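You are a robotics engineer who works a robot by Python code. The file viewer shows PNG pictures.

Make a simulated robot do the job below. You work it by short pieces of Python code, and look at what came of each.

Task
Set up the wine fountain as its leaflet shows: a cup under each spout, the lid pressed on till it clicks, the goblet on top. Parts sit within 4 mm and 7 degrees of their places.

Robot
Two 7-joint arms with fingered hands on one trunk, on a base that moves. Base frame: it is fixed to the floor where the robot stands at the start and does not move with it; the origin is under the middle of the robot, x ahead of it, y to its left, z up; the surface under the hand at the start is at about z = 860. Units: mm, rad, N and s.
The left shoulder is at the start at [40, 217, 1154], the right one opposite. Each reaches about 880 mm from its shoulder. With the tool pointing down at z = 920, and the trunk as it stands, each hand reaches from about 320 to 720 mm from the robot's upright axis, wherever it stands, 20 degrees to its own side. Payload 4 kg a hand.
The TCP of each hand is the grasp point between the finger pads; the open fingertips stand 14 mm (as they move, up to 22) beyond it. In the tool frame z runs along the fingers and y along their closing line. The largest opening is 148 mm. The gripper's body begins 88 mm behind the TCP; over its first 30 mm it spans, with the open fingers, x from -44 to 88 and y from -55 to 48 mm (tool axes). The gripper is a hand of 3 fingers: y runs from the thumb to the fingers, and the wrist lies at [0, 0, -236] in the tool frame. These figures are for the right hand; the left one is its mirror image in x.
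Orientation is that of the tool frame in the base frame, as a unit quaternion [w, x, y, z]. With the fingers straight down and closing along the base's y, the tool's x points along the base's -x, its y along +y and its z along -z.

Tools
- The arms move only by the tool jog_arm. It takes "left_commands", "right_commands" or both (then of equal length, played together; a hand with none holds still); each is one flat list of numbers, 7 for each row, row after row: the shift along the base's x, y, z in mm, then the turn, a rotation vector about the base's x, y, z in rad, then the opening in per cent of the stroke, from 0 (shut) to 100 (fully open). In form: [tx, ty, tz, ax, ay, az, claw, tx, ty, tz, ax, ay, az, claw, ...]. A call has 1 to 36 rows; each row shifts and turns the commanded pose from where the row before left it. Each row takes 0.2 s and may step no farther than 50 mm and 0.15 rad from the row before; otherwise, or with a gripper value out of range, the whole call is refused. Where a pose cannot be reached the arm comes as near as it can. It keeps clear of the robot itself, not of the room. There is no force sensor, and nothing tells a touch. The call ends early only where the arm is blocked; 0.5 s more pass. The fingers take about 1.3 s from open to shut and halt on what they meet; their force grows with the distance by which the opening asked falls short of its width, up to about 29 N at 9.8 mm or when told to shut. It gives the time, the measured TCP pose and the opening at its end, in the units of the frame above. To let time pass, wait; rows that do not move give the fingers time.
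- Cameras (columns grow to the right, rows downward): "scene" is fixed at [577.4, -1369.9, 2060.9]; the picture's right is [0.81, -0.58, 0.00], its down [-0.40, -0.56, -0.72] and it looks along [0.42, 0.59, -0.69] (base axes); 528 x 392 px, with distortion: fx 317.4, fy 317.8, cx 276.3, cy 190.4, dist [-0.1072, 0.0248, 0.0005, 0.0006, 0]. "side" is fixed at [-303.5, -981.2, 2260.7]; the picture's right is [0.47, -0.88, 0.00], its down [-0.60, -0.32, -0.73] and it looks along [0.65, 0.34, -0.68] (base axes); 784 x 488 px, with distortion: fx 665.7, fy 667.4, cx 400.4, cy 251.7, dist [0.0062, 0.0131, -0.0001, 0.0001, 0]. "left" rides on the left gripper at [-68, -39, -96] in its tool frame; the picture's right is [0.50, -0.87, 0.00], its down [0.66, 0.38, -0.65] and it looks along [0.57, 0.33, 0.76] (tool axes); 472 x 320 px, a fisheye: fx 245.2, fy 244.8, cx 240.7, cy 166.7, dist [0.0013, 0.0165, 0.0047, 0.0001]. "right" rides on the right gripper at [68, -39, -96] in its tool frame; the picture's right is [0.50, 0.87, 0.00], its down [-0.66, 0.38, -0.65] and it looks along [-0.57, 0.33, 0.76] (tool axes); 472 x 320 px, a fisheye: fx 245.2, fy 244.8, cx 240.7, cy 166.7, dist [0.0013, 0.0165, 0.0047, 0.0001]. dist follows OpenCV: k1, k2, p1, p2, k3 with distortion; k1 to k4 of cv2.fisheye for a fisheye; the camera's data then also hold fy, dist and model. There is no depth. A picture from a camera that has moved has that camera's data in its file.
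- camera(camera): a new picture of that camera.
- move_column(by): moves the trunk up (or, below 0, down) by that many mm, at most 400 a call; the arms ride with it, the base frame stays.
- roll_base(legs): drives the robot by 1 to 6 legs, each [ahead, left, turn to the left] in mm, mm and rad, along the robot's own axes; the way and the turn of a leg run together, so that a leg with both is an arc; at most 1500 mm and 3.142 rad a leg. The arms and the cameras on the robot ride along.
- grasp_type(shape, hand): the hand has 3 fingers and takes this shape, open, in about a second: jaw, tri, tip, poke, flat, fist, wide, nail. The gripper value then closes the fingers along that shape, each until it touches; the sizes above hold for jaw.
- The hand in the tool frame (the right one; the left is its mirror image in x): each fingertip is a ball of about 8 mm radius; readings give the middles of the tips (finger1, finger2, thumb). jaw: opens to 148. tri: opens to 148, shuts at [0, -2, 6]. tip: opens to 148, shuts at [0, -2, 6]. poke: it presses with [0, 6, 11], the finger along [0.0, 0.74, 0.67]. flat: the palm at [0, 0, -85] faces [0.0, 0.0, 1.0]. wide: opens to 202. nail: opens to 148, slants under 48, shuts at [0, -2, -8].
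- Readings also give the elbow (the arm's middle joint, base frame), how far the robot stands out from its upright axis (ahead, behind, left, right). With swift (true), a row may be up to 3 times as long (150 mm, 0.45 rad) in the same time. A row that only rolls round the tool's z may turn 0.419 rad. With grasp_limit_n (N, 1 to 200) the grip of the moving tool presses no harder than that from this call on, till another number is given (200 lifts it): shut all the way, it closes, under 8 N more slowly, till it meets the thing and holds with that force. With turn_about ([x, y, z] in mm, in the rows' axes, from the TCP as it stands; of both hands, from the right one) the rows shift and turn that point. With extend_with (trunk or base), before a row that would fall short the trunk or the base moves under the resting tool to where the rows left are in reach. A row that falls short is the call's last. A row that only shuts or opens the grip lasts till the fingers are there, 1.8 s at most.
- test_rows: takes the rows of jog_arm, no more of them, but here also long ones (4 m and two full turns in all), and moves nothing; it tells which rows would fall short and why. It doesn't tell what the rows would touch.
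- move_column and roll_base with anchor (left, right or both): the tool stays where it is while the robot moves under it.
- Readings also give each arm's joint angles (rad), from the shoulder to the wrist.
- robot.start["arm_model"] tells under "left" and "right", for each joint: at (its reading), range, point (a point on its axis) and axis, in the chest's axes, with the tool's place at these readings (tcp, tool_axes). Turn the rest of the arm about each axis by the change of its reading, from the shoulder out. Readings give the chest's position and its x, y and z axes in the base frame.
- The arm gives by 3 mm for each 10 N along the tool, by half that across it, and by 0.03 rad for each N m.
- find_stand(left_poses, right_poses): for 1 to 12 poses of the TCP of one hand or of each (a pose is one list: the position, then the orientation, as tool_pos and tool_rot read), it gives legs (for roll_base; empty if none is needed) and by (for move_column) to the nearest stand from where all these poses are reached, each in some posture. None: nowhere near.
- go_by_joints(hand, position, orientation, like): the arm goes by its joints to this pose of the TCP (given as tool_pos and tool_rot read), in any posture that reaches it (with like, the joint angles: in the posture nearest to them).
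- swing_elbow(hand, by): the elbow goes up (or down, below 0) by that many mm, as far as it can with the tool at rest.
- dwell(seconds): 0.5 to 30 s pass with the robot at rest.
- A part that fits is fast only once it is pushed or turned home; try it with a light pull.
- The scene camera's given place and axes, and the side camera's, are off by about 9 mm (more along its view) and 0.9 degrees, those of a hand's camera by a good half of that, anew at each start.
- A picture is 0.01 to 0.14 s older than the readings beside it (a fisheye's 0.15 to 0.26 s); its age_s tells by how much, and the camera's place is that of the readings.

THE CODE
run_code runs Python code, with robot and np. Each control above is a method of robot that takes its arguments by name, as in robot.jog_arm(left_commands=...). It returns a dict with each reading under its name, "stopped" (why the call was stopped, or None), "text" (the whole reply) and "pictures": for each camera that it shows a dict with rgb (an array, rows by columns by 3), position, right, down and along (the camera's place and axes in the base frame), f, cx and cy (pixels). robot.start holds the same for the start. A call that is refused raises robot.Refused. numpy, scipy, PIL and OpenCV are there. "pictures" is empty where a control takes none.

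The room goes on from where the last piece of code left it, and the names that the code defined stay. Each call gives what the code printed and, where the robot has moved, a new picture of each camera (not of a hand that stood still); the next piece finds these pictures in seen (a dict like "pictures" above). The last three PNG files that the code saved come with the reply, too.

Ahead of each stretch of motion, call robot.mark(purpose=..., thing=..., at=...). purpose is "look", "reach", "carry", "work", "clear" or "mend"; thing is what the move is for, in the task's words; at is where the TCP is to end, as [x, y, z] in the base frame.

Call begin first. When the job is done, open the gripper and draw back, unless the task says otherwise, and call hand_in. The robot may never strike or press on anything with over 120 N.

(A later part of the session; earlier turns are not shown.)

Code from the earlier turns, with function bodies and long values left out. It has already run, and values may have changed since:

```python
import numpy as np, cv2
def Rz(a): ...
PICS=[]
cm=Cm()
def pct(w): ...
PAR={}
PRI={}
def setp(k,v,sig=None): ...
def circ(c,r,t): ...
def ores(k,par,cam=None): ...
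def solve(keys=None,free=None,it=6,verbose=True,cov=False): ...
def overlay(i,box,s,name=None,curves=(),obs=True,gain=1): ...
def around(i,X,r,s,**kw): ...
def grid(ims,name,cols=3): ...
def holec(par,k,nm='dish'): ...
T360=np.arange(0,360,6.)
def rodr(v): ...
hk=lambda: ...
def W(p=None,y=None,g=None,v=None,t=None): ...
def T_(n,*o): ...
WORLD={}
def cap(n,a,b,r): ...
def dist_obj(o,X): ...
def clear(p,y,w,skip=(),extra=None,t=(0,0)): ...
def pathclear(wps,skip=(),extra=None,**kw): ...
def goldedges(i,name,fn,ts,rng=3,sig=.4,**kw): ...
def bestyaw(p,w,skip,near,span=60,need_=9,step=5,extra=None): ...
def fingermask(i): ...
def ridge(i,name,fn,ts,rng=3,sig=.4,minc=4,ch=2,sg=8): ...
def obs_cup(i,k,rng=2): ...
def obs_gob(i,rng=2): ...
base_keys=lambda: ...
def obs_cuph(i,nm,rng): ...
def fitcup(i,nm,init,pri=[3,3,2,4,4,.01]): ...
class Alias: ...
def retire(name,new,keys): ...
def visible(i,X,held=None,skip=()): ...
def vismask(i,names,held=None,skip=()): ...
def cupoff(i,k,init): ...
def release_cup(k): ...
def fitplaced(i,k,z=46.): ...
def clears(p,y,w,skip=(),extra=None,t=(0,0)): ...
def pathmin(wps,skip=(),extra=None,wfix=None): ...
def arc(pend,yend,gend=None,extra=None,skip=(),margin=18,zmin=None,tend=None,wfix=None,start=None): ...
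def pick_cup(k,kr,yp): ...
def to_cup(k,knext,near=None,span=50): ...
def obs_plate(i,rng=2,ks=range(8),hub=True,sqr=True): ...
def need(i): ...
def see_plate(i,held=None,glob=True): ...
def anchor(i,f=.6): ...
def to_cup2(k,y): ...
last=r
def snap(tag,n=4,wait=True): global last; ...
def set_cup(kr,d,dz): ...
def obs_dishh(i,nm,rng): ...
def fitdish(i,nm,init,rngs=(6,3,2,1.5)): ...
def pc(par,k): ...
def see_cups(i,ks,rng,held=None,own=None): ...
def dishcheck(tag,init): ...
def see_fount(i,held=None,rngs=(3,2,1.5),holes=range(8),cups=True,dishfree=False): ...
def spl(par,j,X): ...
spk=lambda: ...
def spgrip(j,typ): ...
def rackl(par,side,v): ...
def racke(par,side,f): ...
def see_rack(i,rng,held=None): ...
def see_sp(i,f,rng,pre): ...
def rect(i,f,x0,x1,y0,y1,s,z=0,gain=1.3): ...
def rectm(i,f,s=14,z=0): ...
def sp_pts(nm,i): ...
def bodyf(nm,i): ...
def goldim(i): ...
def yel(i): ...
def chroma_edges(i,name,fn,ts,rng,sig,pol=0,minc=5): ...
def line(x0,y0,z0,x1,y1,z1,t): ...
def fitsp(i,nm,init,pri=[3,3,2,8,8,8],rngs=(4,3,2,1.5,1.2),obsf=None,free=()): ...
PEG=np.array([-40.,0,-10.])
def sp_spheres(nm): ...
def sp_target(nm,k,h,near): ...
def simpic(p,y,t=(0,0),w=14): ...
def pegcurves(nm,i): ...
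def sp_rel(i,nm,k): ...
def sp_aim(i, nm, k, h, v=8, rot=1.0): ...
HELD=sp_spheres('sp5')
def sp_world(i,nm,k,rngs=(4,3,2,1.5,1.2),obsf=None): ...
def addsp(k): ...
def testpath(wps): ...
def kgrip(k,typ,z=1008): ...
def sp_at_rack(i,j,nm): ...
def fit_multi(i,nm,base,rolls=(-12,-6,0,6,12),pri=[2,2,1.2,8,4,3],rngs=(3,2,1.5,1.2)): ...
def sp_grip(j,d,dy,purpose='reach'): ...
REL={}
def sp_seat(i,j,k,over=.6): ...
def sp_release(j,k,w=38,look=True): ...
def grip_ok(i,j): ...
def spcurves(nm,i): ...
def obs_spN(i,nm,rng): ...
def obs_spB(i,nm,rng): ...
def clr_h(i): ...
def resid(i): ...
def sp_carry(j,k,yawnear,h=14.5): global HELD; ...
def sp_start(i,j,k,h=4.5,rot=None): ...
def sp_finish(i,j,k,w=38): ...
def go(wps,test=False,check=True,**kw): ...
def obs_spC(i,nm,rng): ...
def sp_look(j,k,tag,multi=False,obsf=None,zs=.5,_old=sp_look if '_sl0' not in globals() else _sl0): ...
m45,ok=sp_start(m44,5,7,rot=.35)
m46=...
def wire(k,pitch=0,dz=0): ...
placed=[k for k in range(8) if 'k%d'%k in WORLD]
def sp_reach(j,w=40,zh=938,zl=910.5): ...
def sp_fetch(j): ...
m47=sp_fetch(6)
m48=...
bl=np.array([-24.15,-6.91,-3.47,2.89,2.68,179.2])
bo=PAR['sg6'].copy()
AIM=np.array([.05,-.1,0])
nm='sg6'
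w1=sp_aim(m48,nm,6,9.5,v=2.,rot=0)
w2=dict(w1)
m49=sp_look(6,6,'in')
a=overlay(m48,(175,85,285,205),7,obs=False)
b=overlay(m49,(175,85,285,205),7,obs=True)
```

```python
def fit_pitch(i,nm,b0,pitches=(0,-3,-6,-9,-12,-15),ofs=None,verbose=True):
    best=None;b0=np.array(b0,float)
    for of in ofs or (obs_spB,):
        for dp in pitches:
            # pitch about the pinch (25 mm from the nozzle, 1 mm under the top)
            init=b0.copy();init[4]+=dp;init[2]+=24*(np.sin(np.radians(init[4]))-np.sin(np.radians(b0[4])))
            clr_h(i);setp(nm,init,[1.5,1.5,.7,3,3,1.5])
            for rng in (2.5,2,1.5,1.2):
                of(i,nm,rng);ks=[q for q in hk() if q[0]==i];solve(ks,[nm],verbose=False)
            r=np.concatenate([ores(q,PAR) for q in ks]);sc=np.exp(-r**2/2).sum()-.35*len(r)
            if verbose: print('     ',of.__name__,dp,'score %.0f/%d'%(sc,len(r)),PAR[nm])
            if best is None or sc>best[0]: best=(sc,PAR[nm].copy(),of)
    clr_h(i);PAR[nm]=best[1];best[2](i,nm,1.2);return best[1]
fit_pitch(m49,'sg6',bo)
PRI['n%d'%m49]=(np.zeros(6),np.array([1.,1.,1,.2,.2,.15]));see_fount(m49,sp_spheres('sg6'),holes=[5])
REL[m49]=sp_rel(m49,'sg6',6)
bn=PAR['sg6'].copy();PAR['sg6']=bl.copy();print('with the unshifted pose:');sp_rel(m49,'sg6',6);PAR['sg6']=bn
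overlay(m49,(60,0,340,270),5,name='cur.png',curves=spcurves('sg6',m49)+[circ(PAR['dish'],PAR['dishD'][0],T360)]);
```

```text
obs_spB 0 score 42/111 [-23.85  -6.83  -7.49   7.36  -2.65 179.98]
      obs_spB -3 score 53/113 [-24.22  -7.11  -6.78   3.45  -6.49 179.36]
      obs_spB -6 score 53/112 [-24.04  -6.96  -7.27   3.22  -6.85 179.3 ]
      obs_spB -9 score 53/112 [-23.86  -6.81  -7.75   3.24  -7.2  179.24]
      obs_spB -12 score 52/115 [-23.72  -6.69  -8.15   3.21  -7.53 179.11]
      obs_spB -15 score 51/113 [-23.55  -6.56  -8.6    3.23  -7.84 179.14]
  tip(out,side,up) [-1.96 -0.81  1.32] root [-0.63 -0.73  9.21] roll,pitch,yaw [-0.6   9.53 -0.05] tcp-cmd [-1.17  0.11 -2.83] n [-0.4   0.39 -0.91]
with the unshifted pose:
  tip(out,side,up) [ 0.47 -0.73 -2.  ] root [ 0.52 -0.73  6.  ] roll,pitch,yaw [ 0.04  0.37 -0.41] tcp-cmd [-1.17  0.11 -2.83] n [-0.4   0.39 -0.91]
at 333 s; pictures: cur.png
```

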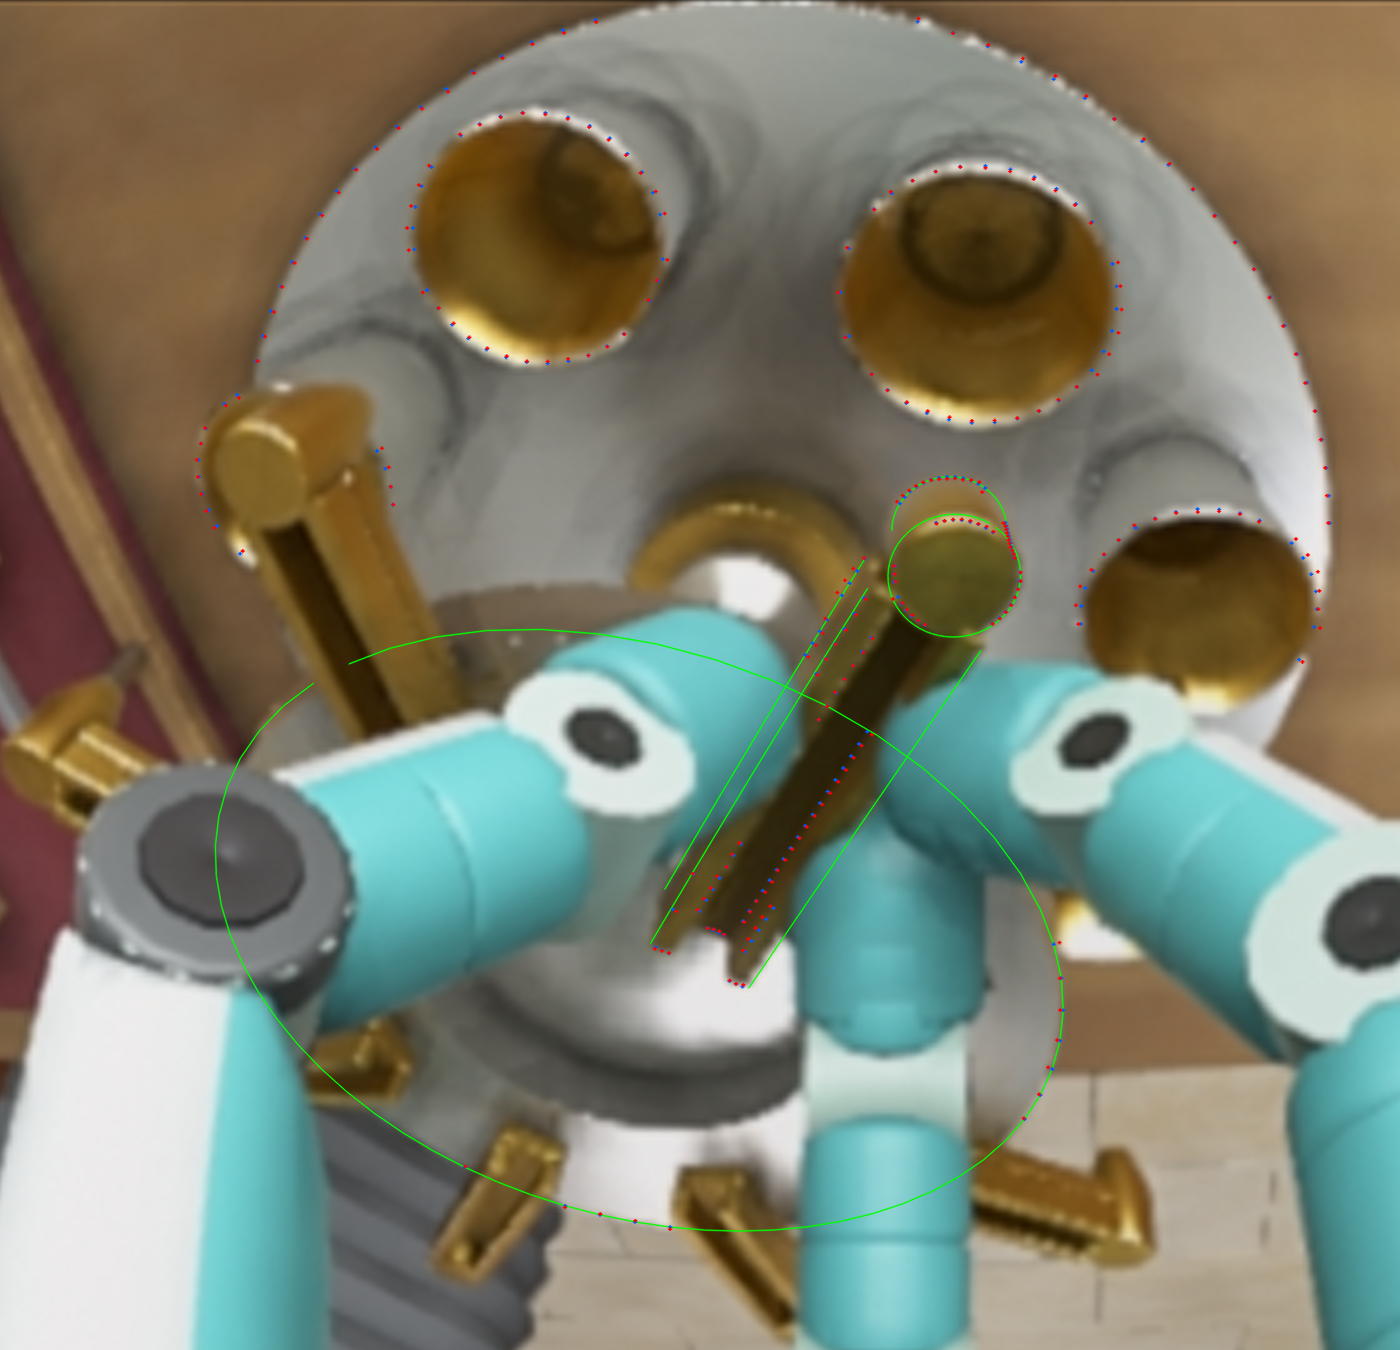

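```python
w1=sp_aim(m49,'sg6',6,10.6,v=1.5,rot=.78);w1['p']=w1['p']+Rz(PAR['dish'][3]+45*6)@[-.4,.15,0];print(w1['p']-cm.p,w1['y'],w1['t'])
robot.mark(purpose='mend',thing='spout',at=[float(x) for x in w1['p']])
wm=W(cm.p+(w1['p']-cm.p)*.5+[0,0,.5],t=cm.t+(w1['t']-cm.t)*.4,v=1.5)
go([wm,w1],ease=False)
def sp_look2(j,k,tag,pitches=(2,0,-3,-7,-11),ofs=None,prev=None):
    global HELD
    nm='sg%d'%j;i=snap('s%d%s'%(j,tag));print('   w',PICS[i]['w'],PICS[i]['tips'].tolist())
    fit_pitch(i,nm,PAR[nm].copy(),pitches,ofs)
    HELD=sp_spheres(nm);PRI['n%d'%i]=(np.zeros(6),np.array([1.,1.,1,.2,.2,.15]))
    see_fount(i,HELD,holes=[q for q in range(8) if 'k%d'%q not in WORLD and q!=k]);REL[i]=sp_rel(i,nm,k)
    a=overlay(prev if prev is not None else i,(175,85,285,205),7,obs=False);b=overlay(i,(175,85,285,205),7,obs=True);grid([a,b],'cur.png',2);return i
m50=sp_look2(6,6,'near',pitches=(3,1.5,0),prev=m49)
```

```text
[0.16 1.29 3.47] 121.79715223108497 [-3.24  4.76]
t 334.5 pos [545.8, -478.5, 1016.0] yaw 121.8 w 12.5 err [-0.84  1.66 -3.92] [ 0.12  0.33 -0.01] q [ 1.38  2.02 -1.44  1.18 -2.02  1.77 -1.63] chest 1223.5
   w 12.2 [[6.0, 4.6, 5.1], [-7.6, 5.1, 4.9], [-0.5, -19.4, 5.9]]
      obs_spB 3 score 41/107 [-23.68  -7.08  -6.95   5.41  -4.39 179.43]
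      obs_spB 1.5 score 40/106 [-23.58  -6.97  -7.24   5.38  -4.59 179.34]
      obs_spB 0 score 40/106 [-23.45  -6.87  -7.55   5.52  -4.8  179.25]
  tip(out,side,up) [-0.85  0.2   0.1 ] root [-0.85  0.5   8.09] roll,pitch,yaw [-2.15  0.03  0.29] tcp-cmd [-0.76  0.94 -3.64] n [-0.68 -0.19 -0.03]
at 335 s; pictures: scene, right, side, cur.png
```

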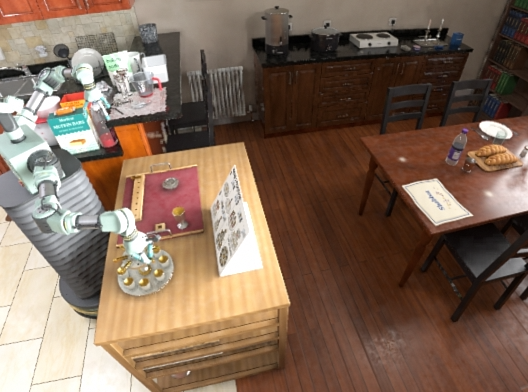

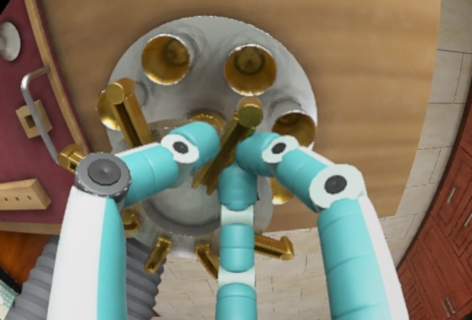

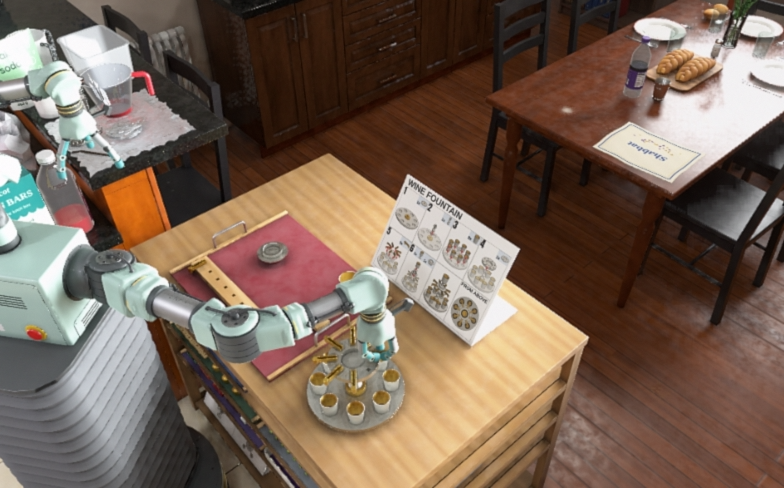

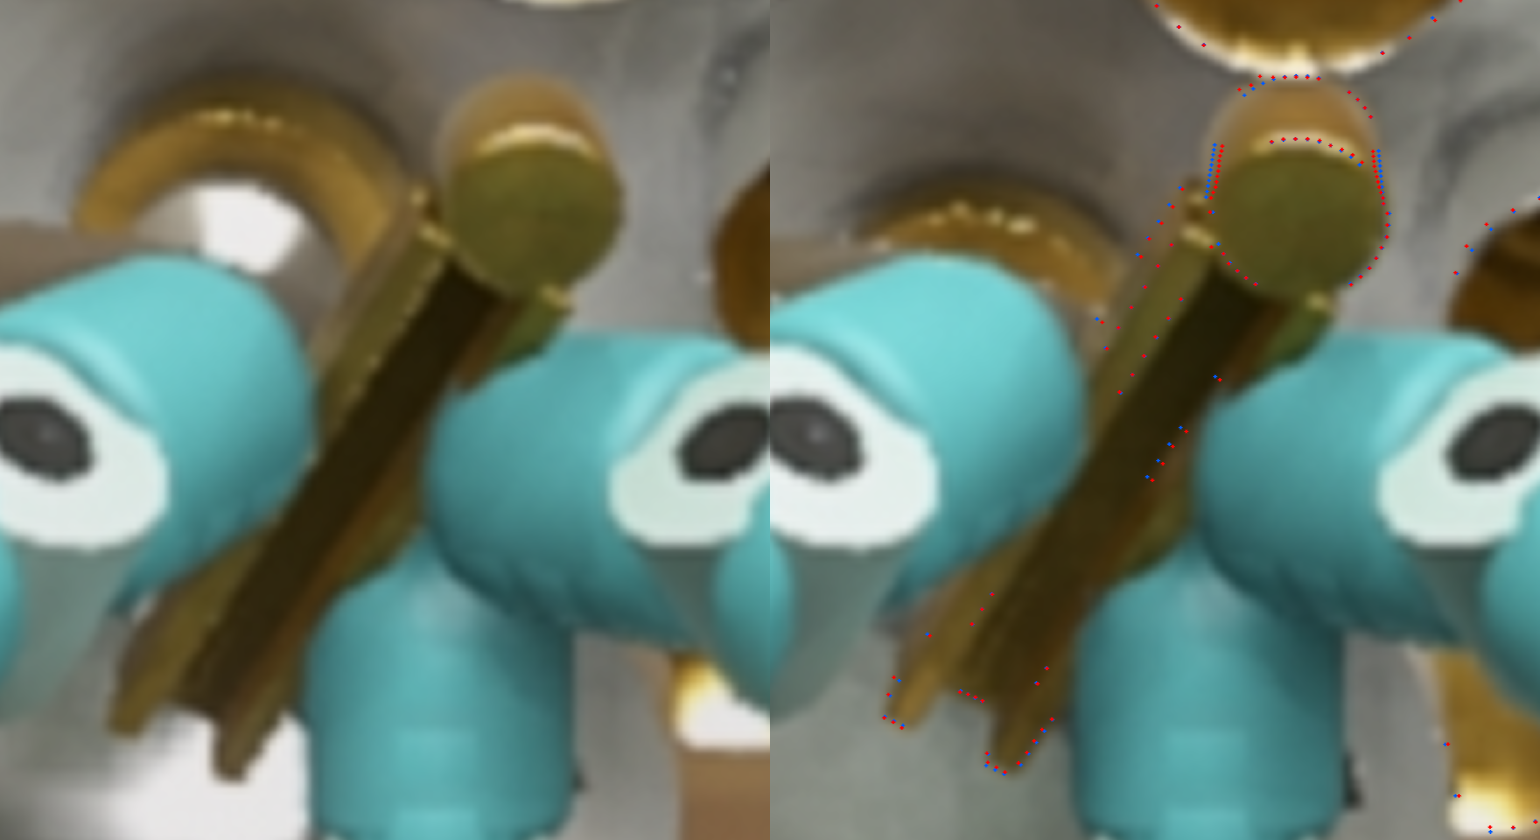

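```python
p=cm.p+Rz(PAR['dish'][3]+45*6)@[.15,0,-3.]
robot.mark(purpose='carry',thing='spout',at=[float(x) for x in p-[0,0,5]])
go([W(p,v=1.5)],ease=False)
m51=sp_look2(6,6,'in',pitches=(0,-3,-7),prev=m50)
```

```text
t 336.3 pos [545.6, -479.4, 1014.0] yaw 121.8 w 12.2 err [-1.12  0.88 -2.92] [0.22 0.28 0.1 ] q [ 1.39  2.02 -1.45  1.18 -2.01  1.76 -1.63] chest 1223.4
   w 12.2 [[6.0, 4.6, 5.1], [-7.6, 5.1, 4.9], [-0.5, -19.4, 5.9]]
      obs_spB 0 score 44/98 [-23.3   -6.88  -7.05   3.41  -3.45 178.94]
      obs_spB -3 score 43/102 [-23.09  -6.68  -7.65   3.53  -3.84 178.84]
      obs_spB -7 score 40/106 [-22.69  -6.33  -8.68   4.04  -4.51 178.62]
  tip(out,side,up) [-0.71  0.82 -3.9 ] root [-0.84  0.84  4.1 ] roll,pitch,yaw [-0.16 -0.89 -0.16] tcp-cmd [-0.84  0.82 -3.84] n [-0.08 -0.07 -0.7 ]
at 337 s; pictures: scene, right, side, cur.png
```

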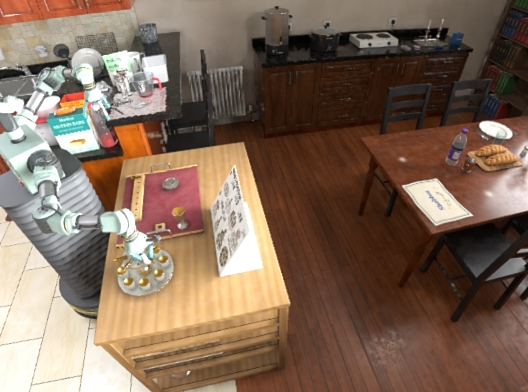

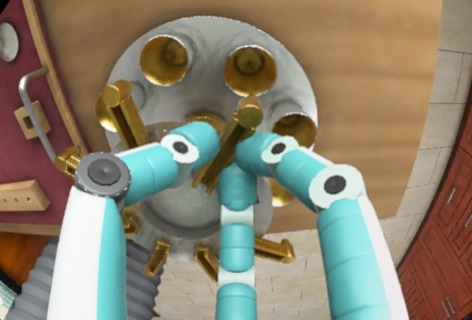

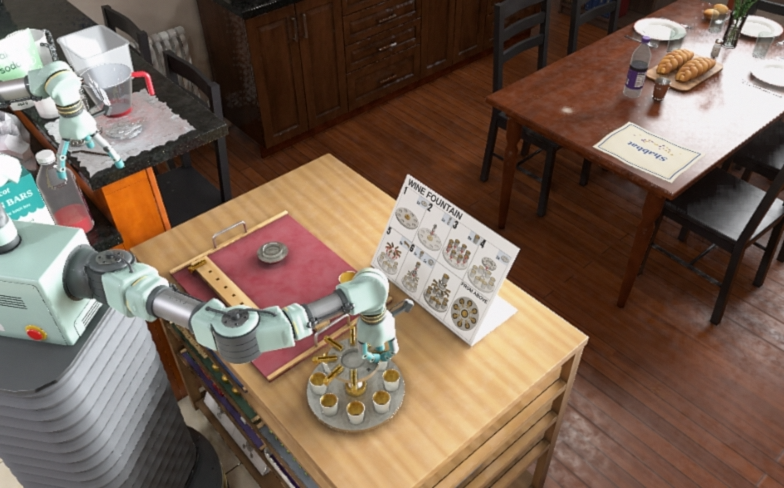

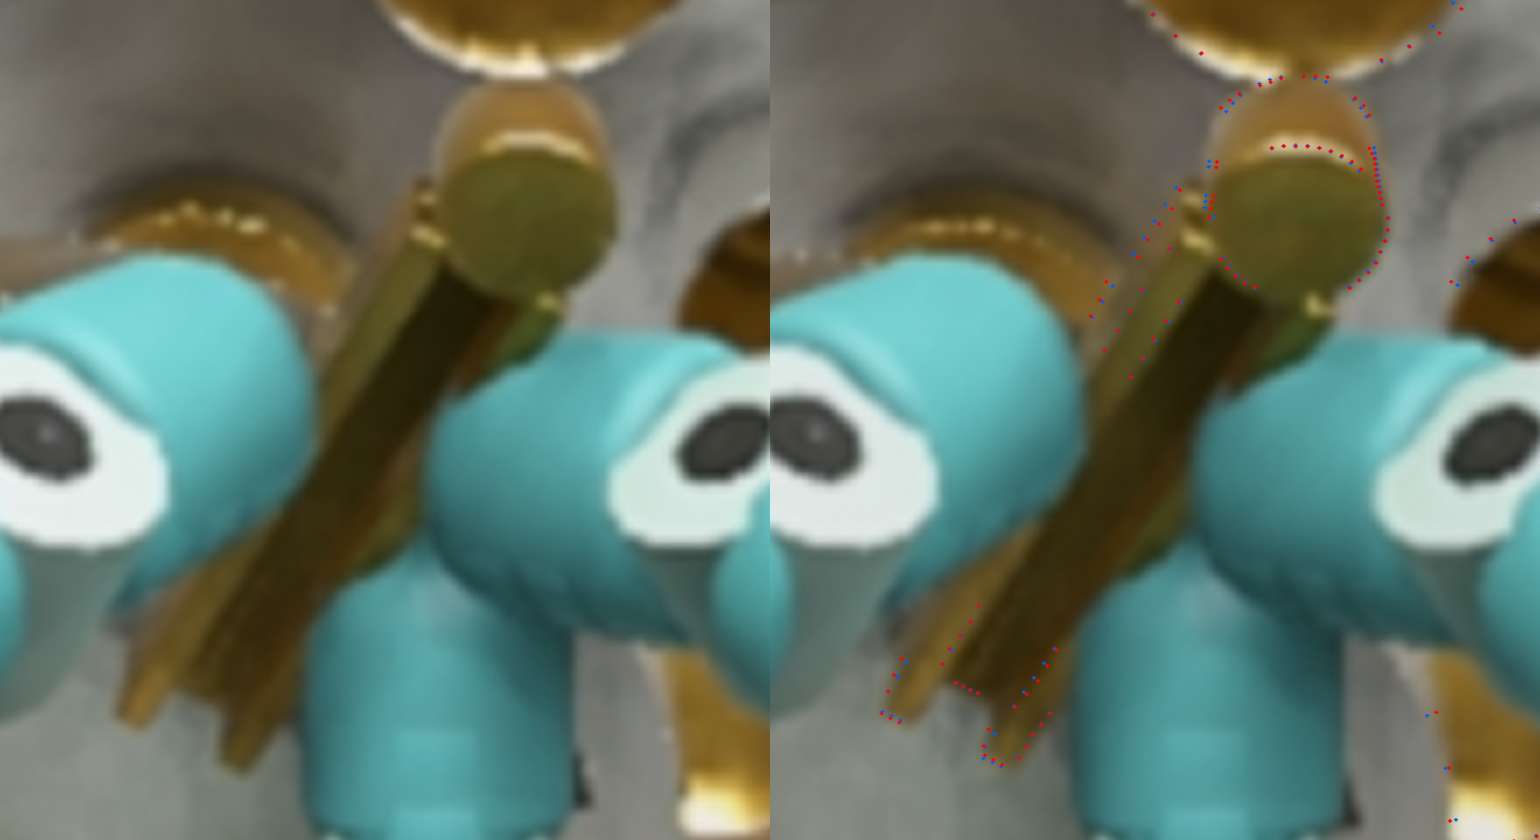

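```python
p=cm.p+[0,0,-5.3]
robot.mark(purpose='carry',thing='spout',at=[float(x) for x in p])
go([W(p,v=2)],ease=False)
m52=sp_look2(6,6,'seat',pitches=(0,-3,-7),prev=m51)
tip,root,e=REL[m52]
if root[2]<.6 and abs(e[1])<4: m53=sp_release(6,6)
```

```text
t 337.6 pos [545.6, -478.7, 1009.0] yaw 121.8 w 12.2 err [-1.12  1.58 -2.62] [ 0.12  0.33 -0.01] q [ 1.4   2.02 -1.47  1.18 -2.01  1.75 -1.62] chest 1223.5
   w 12.2 [[6.0, 4.6, 5.1], [-7.6, 5.1, 4.9], [-0.5, -19.4, 5.9]]
      obs_spB 0 score 44/100 [-23.24  -6.83  -7.17   2.54  -3.61 178.94]
      obs_spB -3 score 43/101 [-23.05  -6.68  -7.69   2.8   -3.97 178.88]
      obs_spB -7 score 37/105 [-22.61  -6.28  -8.87   3.66  -4.68 178.63]
  tip(out,side,up) [-0.67  0.98 -8.46] root [-0.77  0.88 -0.46] roll,pitch,yaw [ 0.73 -0.67 -0.11] tcp-cmd [-0.79  0.65 -3.12] n [-0.23 -0.18 -0.08]
t 341.2 pos [546.5, -479.8, 1040.8] yaw 121.8 w 40.2 err [-0.22  0.48 -2.82] [ 0.12  0.33 -0.01] q [ 1.3   2.02 -1.34  1.17 -2.02  1.82 -1.66] chest 1223.5
   sq6 [-21.27  -4.5  -43.57  15.7  -10.76 179.59] +- [0.19 0.17 0.61 0.51 0.62 0.16]
  tip(out,side,up) [-1.96 -2.5  -7.49] root [-1.11 -0.75  0.27] roll,pitch,yaw [-12.63   6.13  -0.46] tcp-cmd [-0.31  1.29 -2.97] n [-0.57  0.23 -0.09]
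at 342 s; pictures: scene, right, side, cur.png, rel.png
```

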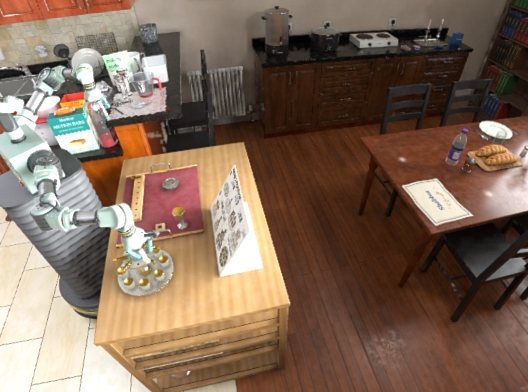

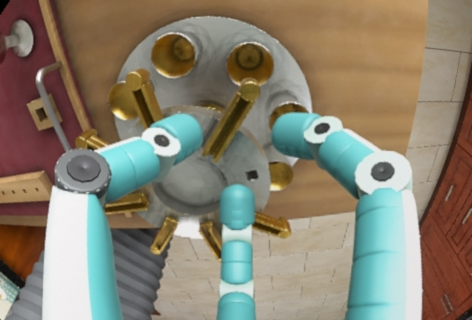

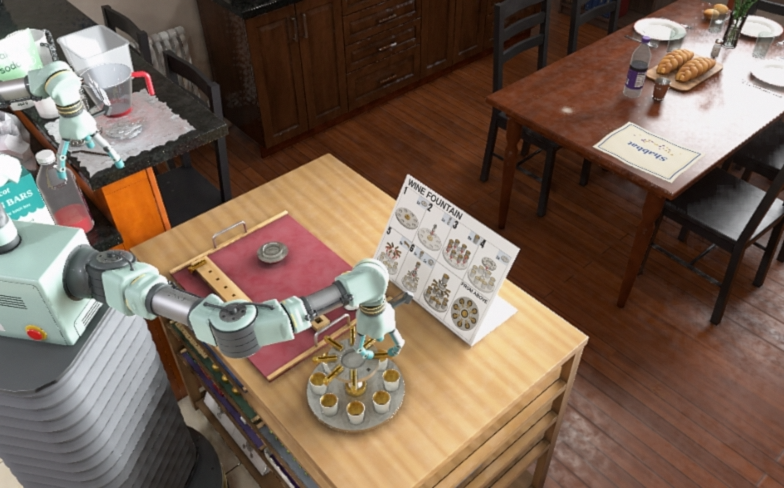

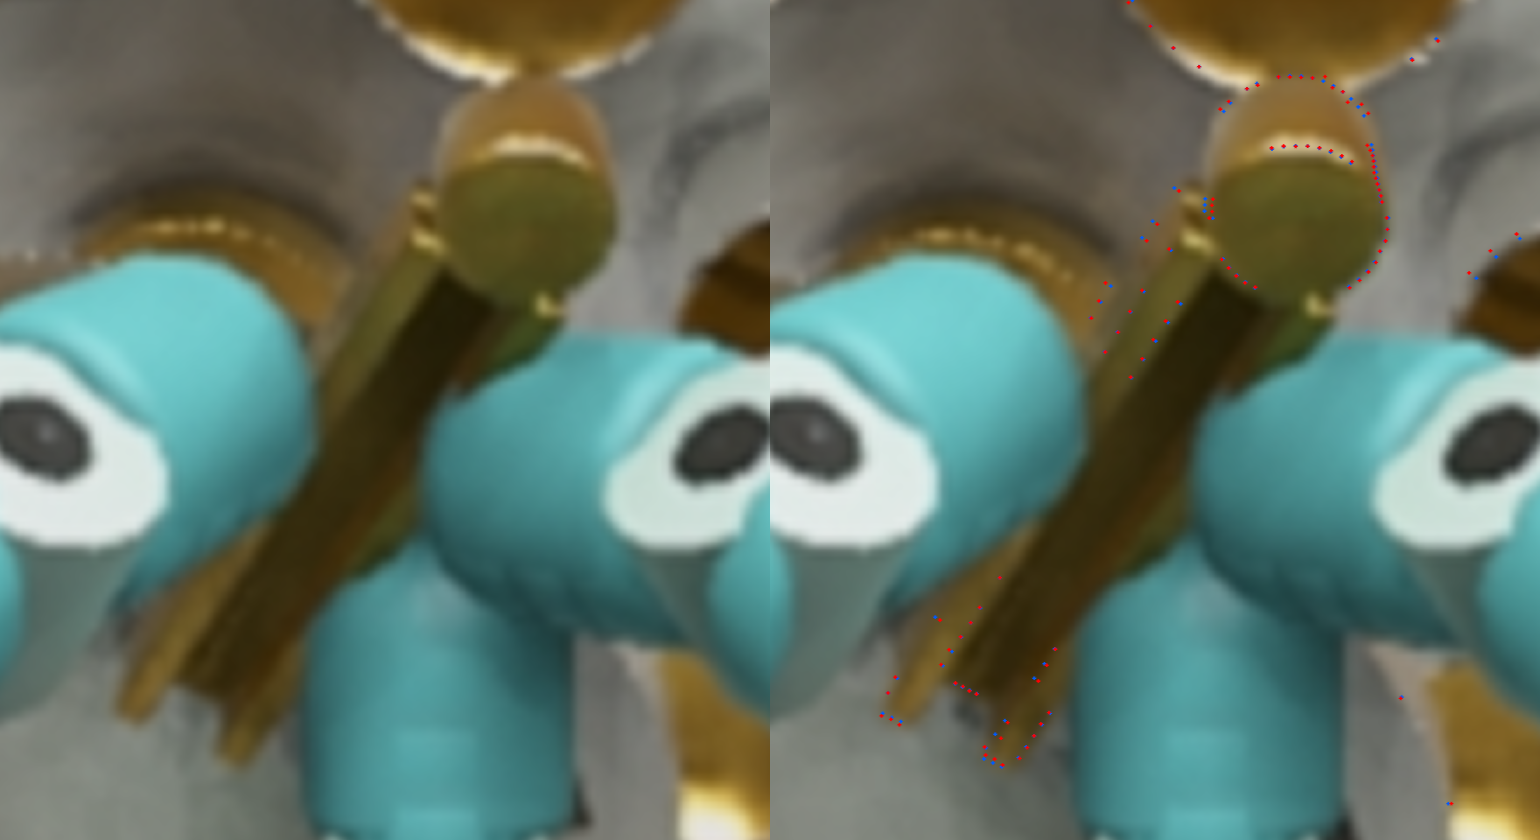

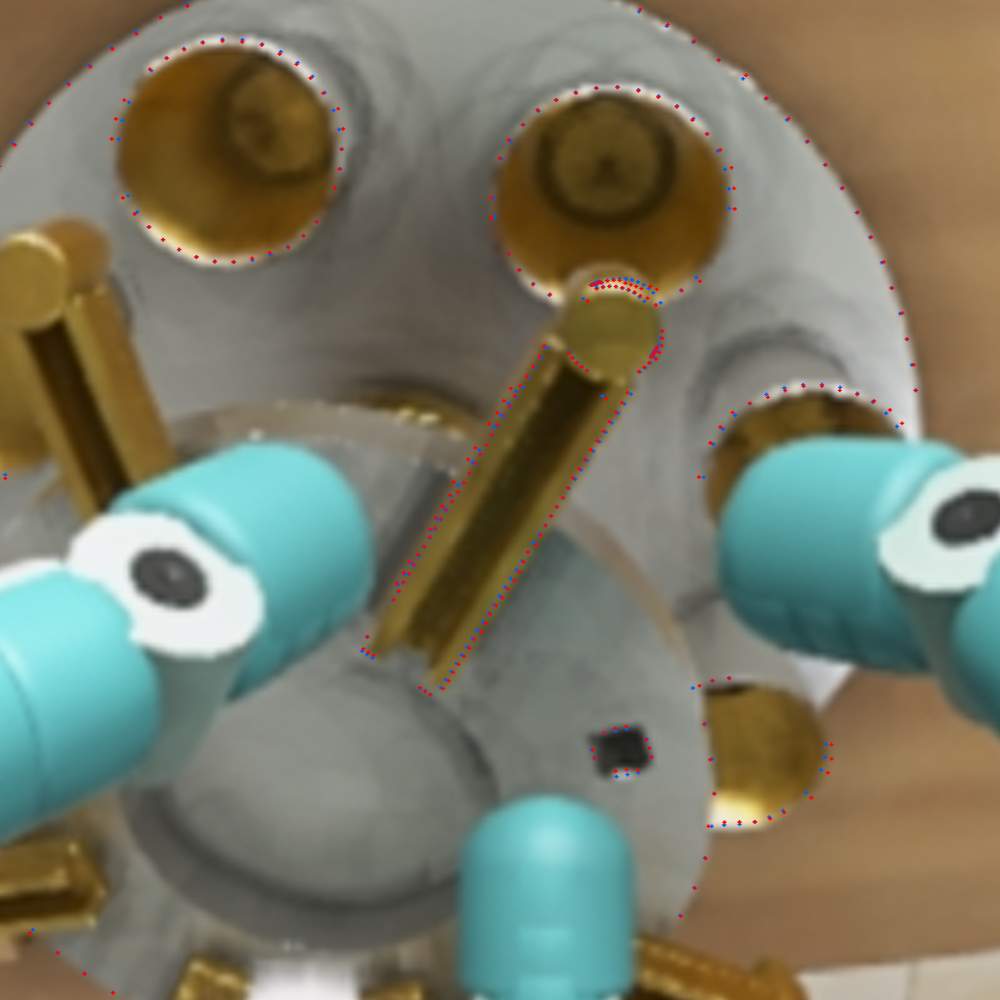

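```python
g,y=spgrip(7,'N');print(clear(np.r_[g[:2],904],y,40,skip=['s7']+[n for n in WORLD if n.startswith('rack')]))
g,y=kgrip(5,'N',1007.5)
for w in (14,26,30,34): print(w,clear(g,y,w,skip=['dish','dishboss']))
m54=sp_fetch(7)
print(last['right_elbow'])
if grip_ok(m54,7):
    m55=sp_carry(7,5,76,h=16)
```

```text
(33.65271239221302, 'hL')
14 (6.791176295304425, 'k4')
26 (2.8787652067293443, 'k4')
30 (1.3346446697555407, 'k4')
34 (-0.1151561958905063, 'k4')
clear (np.float64(23.5), 'k6') [array([ 644.,   59., 1044.]), array([672., 215., 938.])] low (6.1642226330024705, 's7')
t 347.0 pos [668.7, 218.0, 907.6] yaw -20.2 w 40.2 err [-2.9   3.45 -2.9 ] [ 0.13  0.09 -0.21] q [ 1.25  0.72 -1.41  2.07 -2.47  2.    2.89] chest 1221.5
   expected [-22.62  -9.    -8.56  -0.08  -0.13 179.82]
   sr7 [-22.41  -7.57  -9.61  -0.05  -0.01 180.24] +- [0.13 0.1  0.3  0.28 0.2  0.11]
   axis y -7.47 move (hand frame) [ 2.79 -0.17 -4.81] tcp-cmd [-2.55  2.84 -2.91] tcp z 907.5890479395915
Traceback (most recent call last):
  File "code141", line 4, in <module>
    m54=sp_fetch(7)
  File "code135", line 11, in sp_fetch
    assert abs(d[0])<2.5 and abs(d[1])<2.5 and -6.5<d[2]<-1.5 and abs(dy)<3
           ^^^^^^^^^^^^^^^^^^^^^^^^^^^^^^^^^^^^^^^^^^^^^^^^^^^^^^^^^^^^^^^^
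AssertionError
at 348 s; pictures: scene, right, side
```

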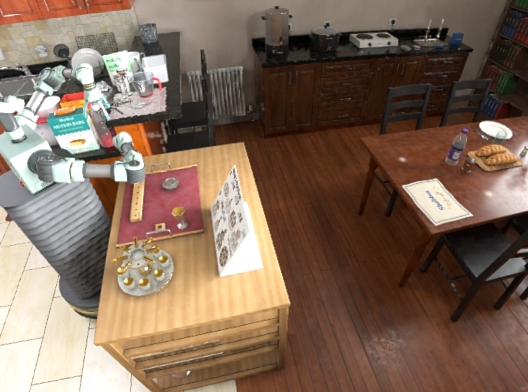

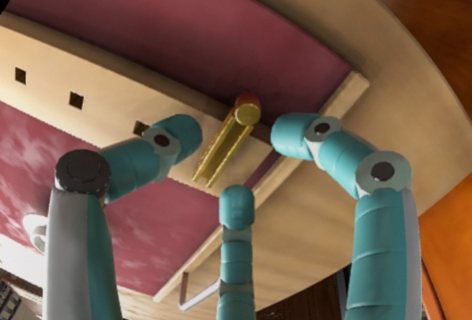

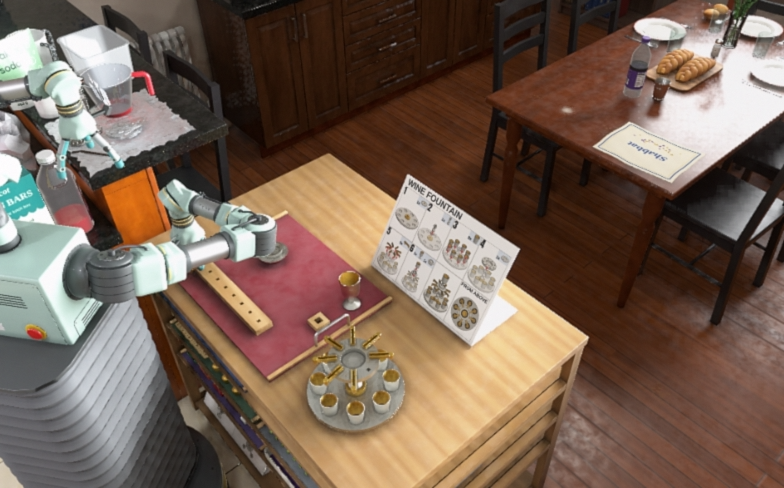

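```python
m54=sp_grip(7,np.array([.3,.5,-4.2]),0)
around(m54,bodyf('sg7',m54)([-26,0,-5]),90,5,name='grip.png')
if grip_ok(m54,7):
    m55=sp_carry(7,5,76,h=16)
```

```text
t 348.6 pos [669.2, 217.8, 902.7] yaw -20.2 w 40.2 err [-2.85  2.88 -3.6 ] [ 0.13  0.09 -0.21] q [ 1.24  0.72 -1.41  2.06 -2.48  1.99  2.89] chest 1221.5
t 350.6 stop None pos [669.4, 218.2, 902.7] yaw,ty,tx [-20.39   0.09   0.13] w 11.0 q [1.244, 0.719, -1.414, 2.061, -2.477, 1.993, 2.885] chest [219.9, 258.8, 1221.4]
   tips [[6.6, 4.1, 6.2], [-5.7, 2.5, 6.9], [0.2, -20.3, 5.5]] (array([ 1.88, -7.7 ]), np.float64(12.710065757943642), np.float64(6.2))
   w 10.3 [[6.6, 4.1, 6.2], [-5.2, 3.0, 6.3], [0.0, -20.1, 5.6]] tcp z 902.7210054998452 tcp-cmd [-2.67  2.53 -3.58]
     roll0 -6 score 62/92 [-24.02  -7.47  -7.15   1.43  -2.79 179.14]
     roll0 0 score 91/118 [-24.27  -8.67  -5.97   5.08  -1.69 180.6 ]
     roll0 6 score 92/120 [-24.25  -8.65  -6.03   5.03  -1.74 180.59]
   sg7 [-24.22  -8.63  -6.11   5.23  -1.76 180.59] +- [0.16 0.12 0.39 0.52 0.29 0.14]
t 352.6 pos [668.8, 217.4, 929.2] yaw -20.2 w 10.5 err [-3.25  2.48 -3.1 ] [ 0.13  0.09 -0.21] q [ 1.29  0.72 -1.4   2.08 -2.44  2.04  2.88] chest 1221.5
   w 10.5 [[6.6, 4.1, 6.2], [-5.2, 3.0, 6.3], [0.0, -20.1, 5.6]]
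     roll0 -4 score 95/116 [-24.47  -8.75  -4.94   0.22   0.3  180.45]
     roll0 0 score 95/116 [-24.48  -8.75  -4.92   0.25   0.29 180.44]
     roll0 4 score 96/116 [-24.48  -8.75  -4.92   0.28   0.3  180.45]
   sg7 [-24.57  -8.81  -4.69   0.14   0.44 180.47] +- [0.15 0.11 0.36 0.55 0.25 0.13]
clear (np.float64(17.2), 'k1') [array([ 630.,   49., 1046.]), array([ 498., -467., 1046.]), array([ 494., -481., 1036.])] yaw 75.33309994329014 tilt [-0.14 -0.44]
t 358.1 pos [491.9, -479.2, 1020.3] yaw 75.3 w 11.1 err [-2.01  1.89 -4.04] [-0.02 -0.05 -0.13] q [ 1.29  2.09 -1.45  1.19 -1.95  1.81 -0.91] chest 1223.7
   w 11.1 [[6.6, 4.1, 6.2], [-6.0, 3.1, 6.0], [0.0, -20.1, 5.6]]
      obs_spN -4 score 35/75 [-23.75  -7.94  -5.43  -0.95  -0.32 182.1 ]
      obs_spN 0 score 37/78 [-23.69  -7.93  -5.51  -0.65  -0.1  177.9 ]
      obs_spN 4 score 36/79 [-23.69  -7.93  -5.49  -0.6   -0.05 177.92]
      obs_spB -4 score 50/103 [-23.58  -7.74  -5.79  -1.57  -0.21 178.  ]
      obs_spB 0 score 49/102 [-23.57  -7.74  -5.79  -1.58  -0.2  178.01]
      obs_spB 4 score 50/103 [-23.58  -7.75  -5.77  -1.55  -0.21 178.  ]
  tip(out,side,up) [-2.39 -0.06  3.04] root [-2.31 -0.33 11.04] roll,pitch,yaw [ 1.86  0.69 -2.71] tcp-cmd [-1.05  1.58 -4.38] n [ 0.61 -0.02 -0.01]
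at 359 s; pictures: scene, right, side, grip.png, lift.png, cur.png
```

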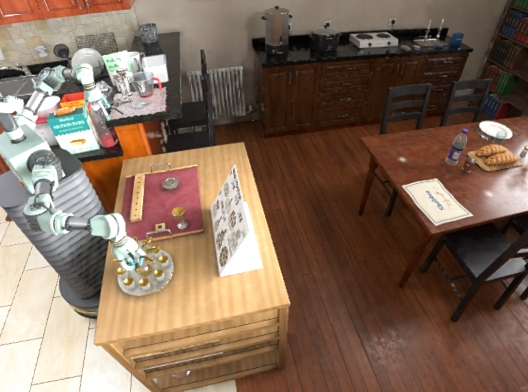

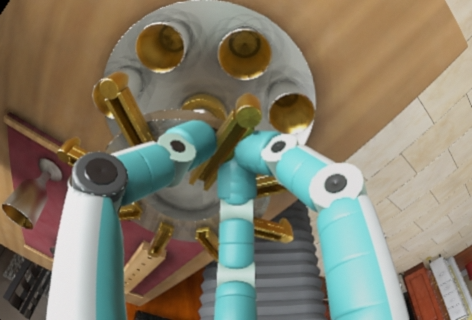

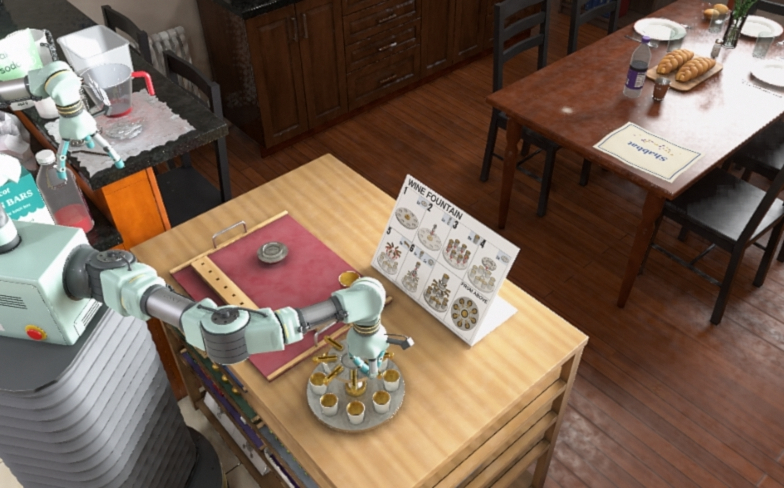

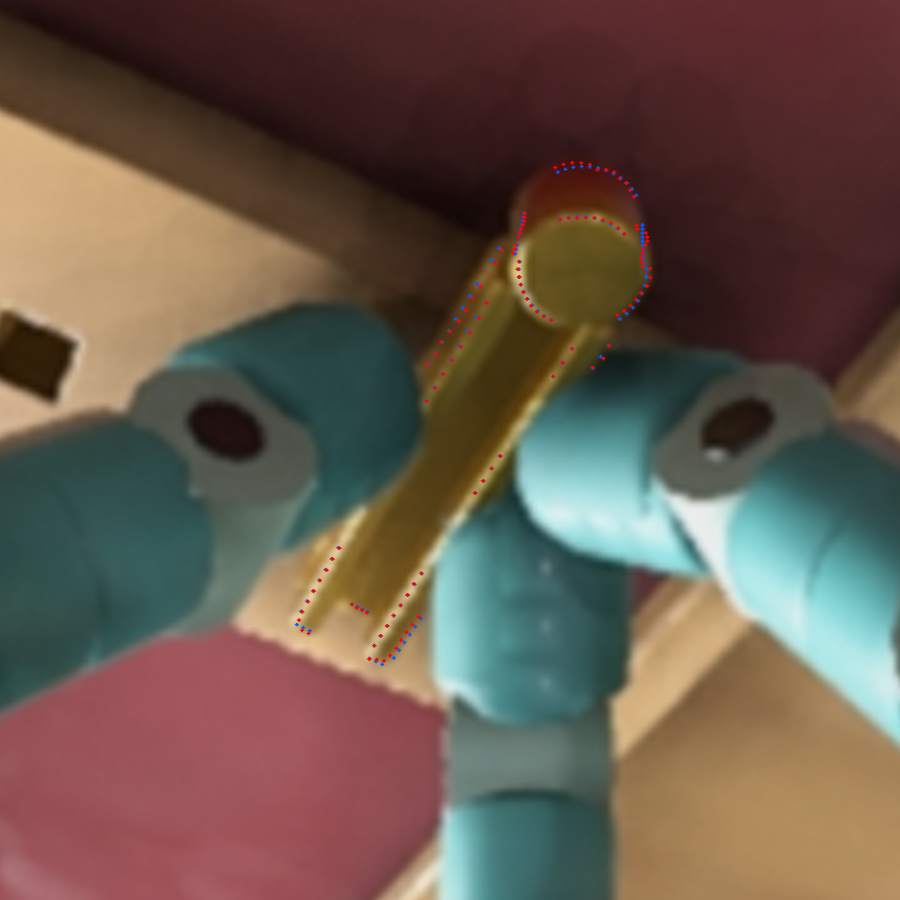

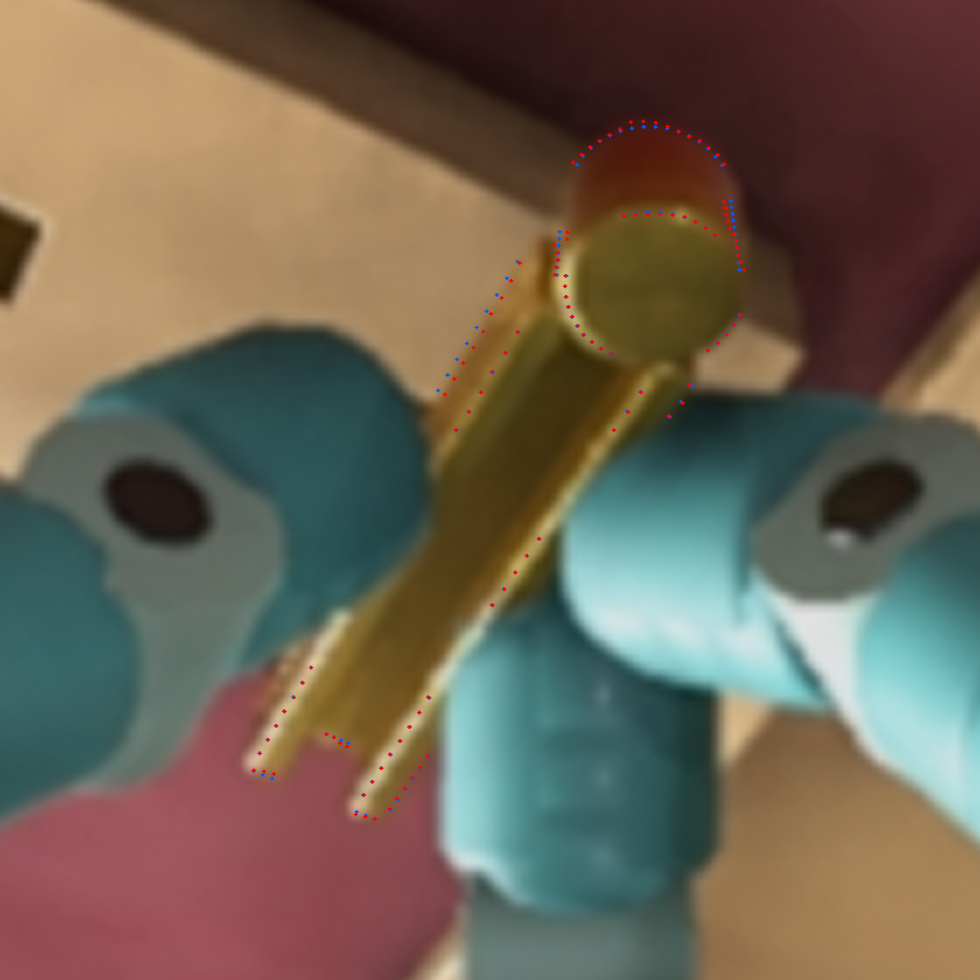

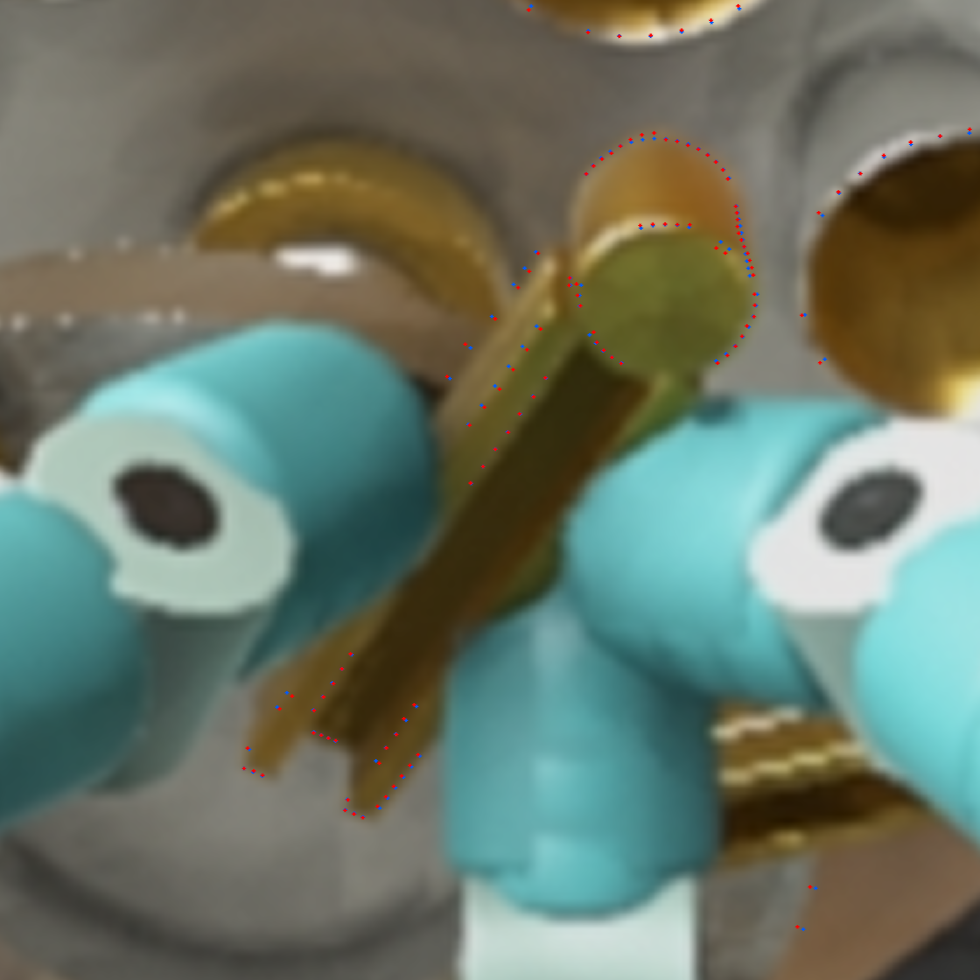

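```python
PRI['n%d'%m55]=(np.zeros(6),np.array([1.,1.,1,.2,.2,.15]));see_fount(m55,HELD,holes=[]);REL[m55]=sp_rel(m55,'sg7',5)
w1=sp_aim(m55,'sg7',5,9.3,v=1.5,rot=0);w1['p']=w1['p']+Rz(PAR['dish'][3]+45*5)@[-.7,.5-.42,0];w1['y']=cm.yaw+1.5;print(w1['p']-cm.p)
robot.mark(purpose='carry',thing='spout',at=[float(x) for x in w1['p']-[0,0,9.3]])
go([w1],ease=False)
m56=sp_look2(7,5,'near',pitches=(0,-2),prev=m55)
```

```text
tip(out,side,up) [-2.4   0.04  3.08] root [-2.31 -0.22 11.08] roll,pitch,yaw [ 1.82  0.73 -2.77] tcp-cmd [-0.95  1.56 -4.35] n [ 0.71 -0.04  0.02]
[-0.38 -1.66 -1.78]
t 359.3 pos [491.1, -481.4, 1018.0] yaw 76.8 w 11.1 err [-2.44  1.35 -4.56] [ 0.07  0.02 -0.32] q [ 1.28  2.09 -1.46  1.18 -1.95  1.81 -0.94] chest 1223.7
   w 11.1 [[6.6, 4.1, 6.2], [-6.0, 3.1, 6.0], [0.0, -20.1, 5.6]]
      obs_spB 0 score 55/106 [-23.56  -7.77  -5.85  -1.48  -0.42 178.15]
      obs_spB -2 score 54/106 [-23.47  -7.7   -6.09  -1.43  -0.56 178.11]
  tip(out,side,up) [-0.58 -1.27  1.43] root [-0.44 -1.48  9.42] roll,pitch,yaw [ 1.46  1.04 -1.19] tcp-cmd [-1.77  1.27 -4.3 ] n [-0.27  0.24 -0.38]
at 360 s; pictures: scene, side, cur.png
```

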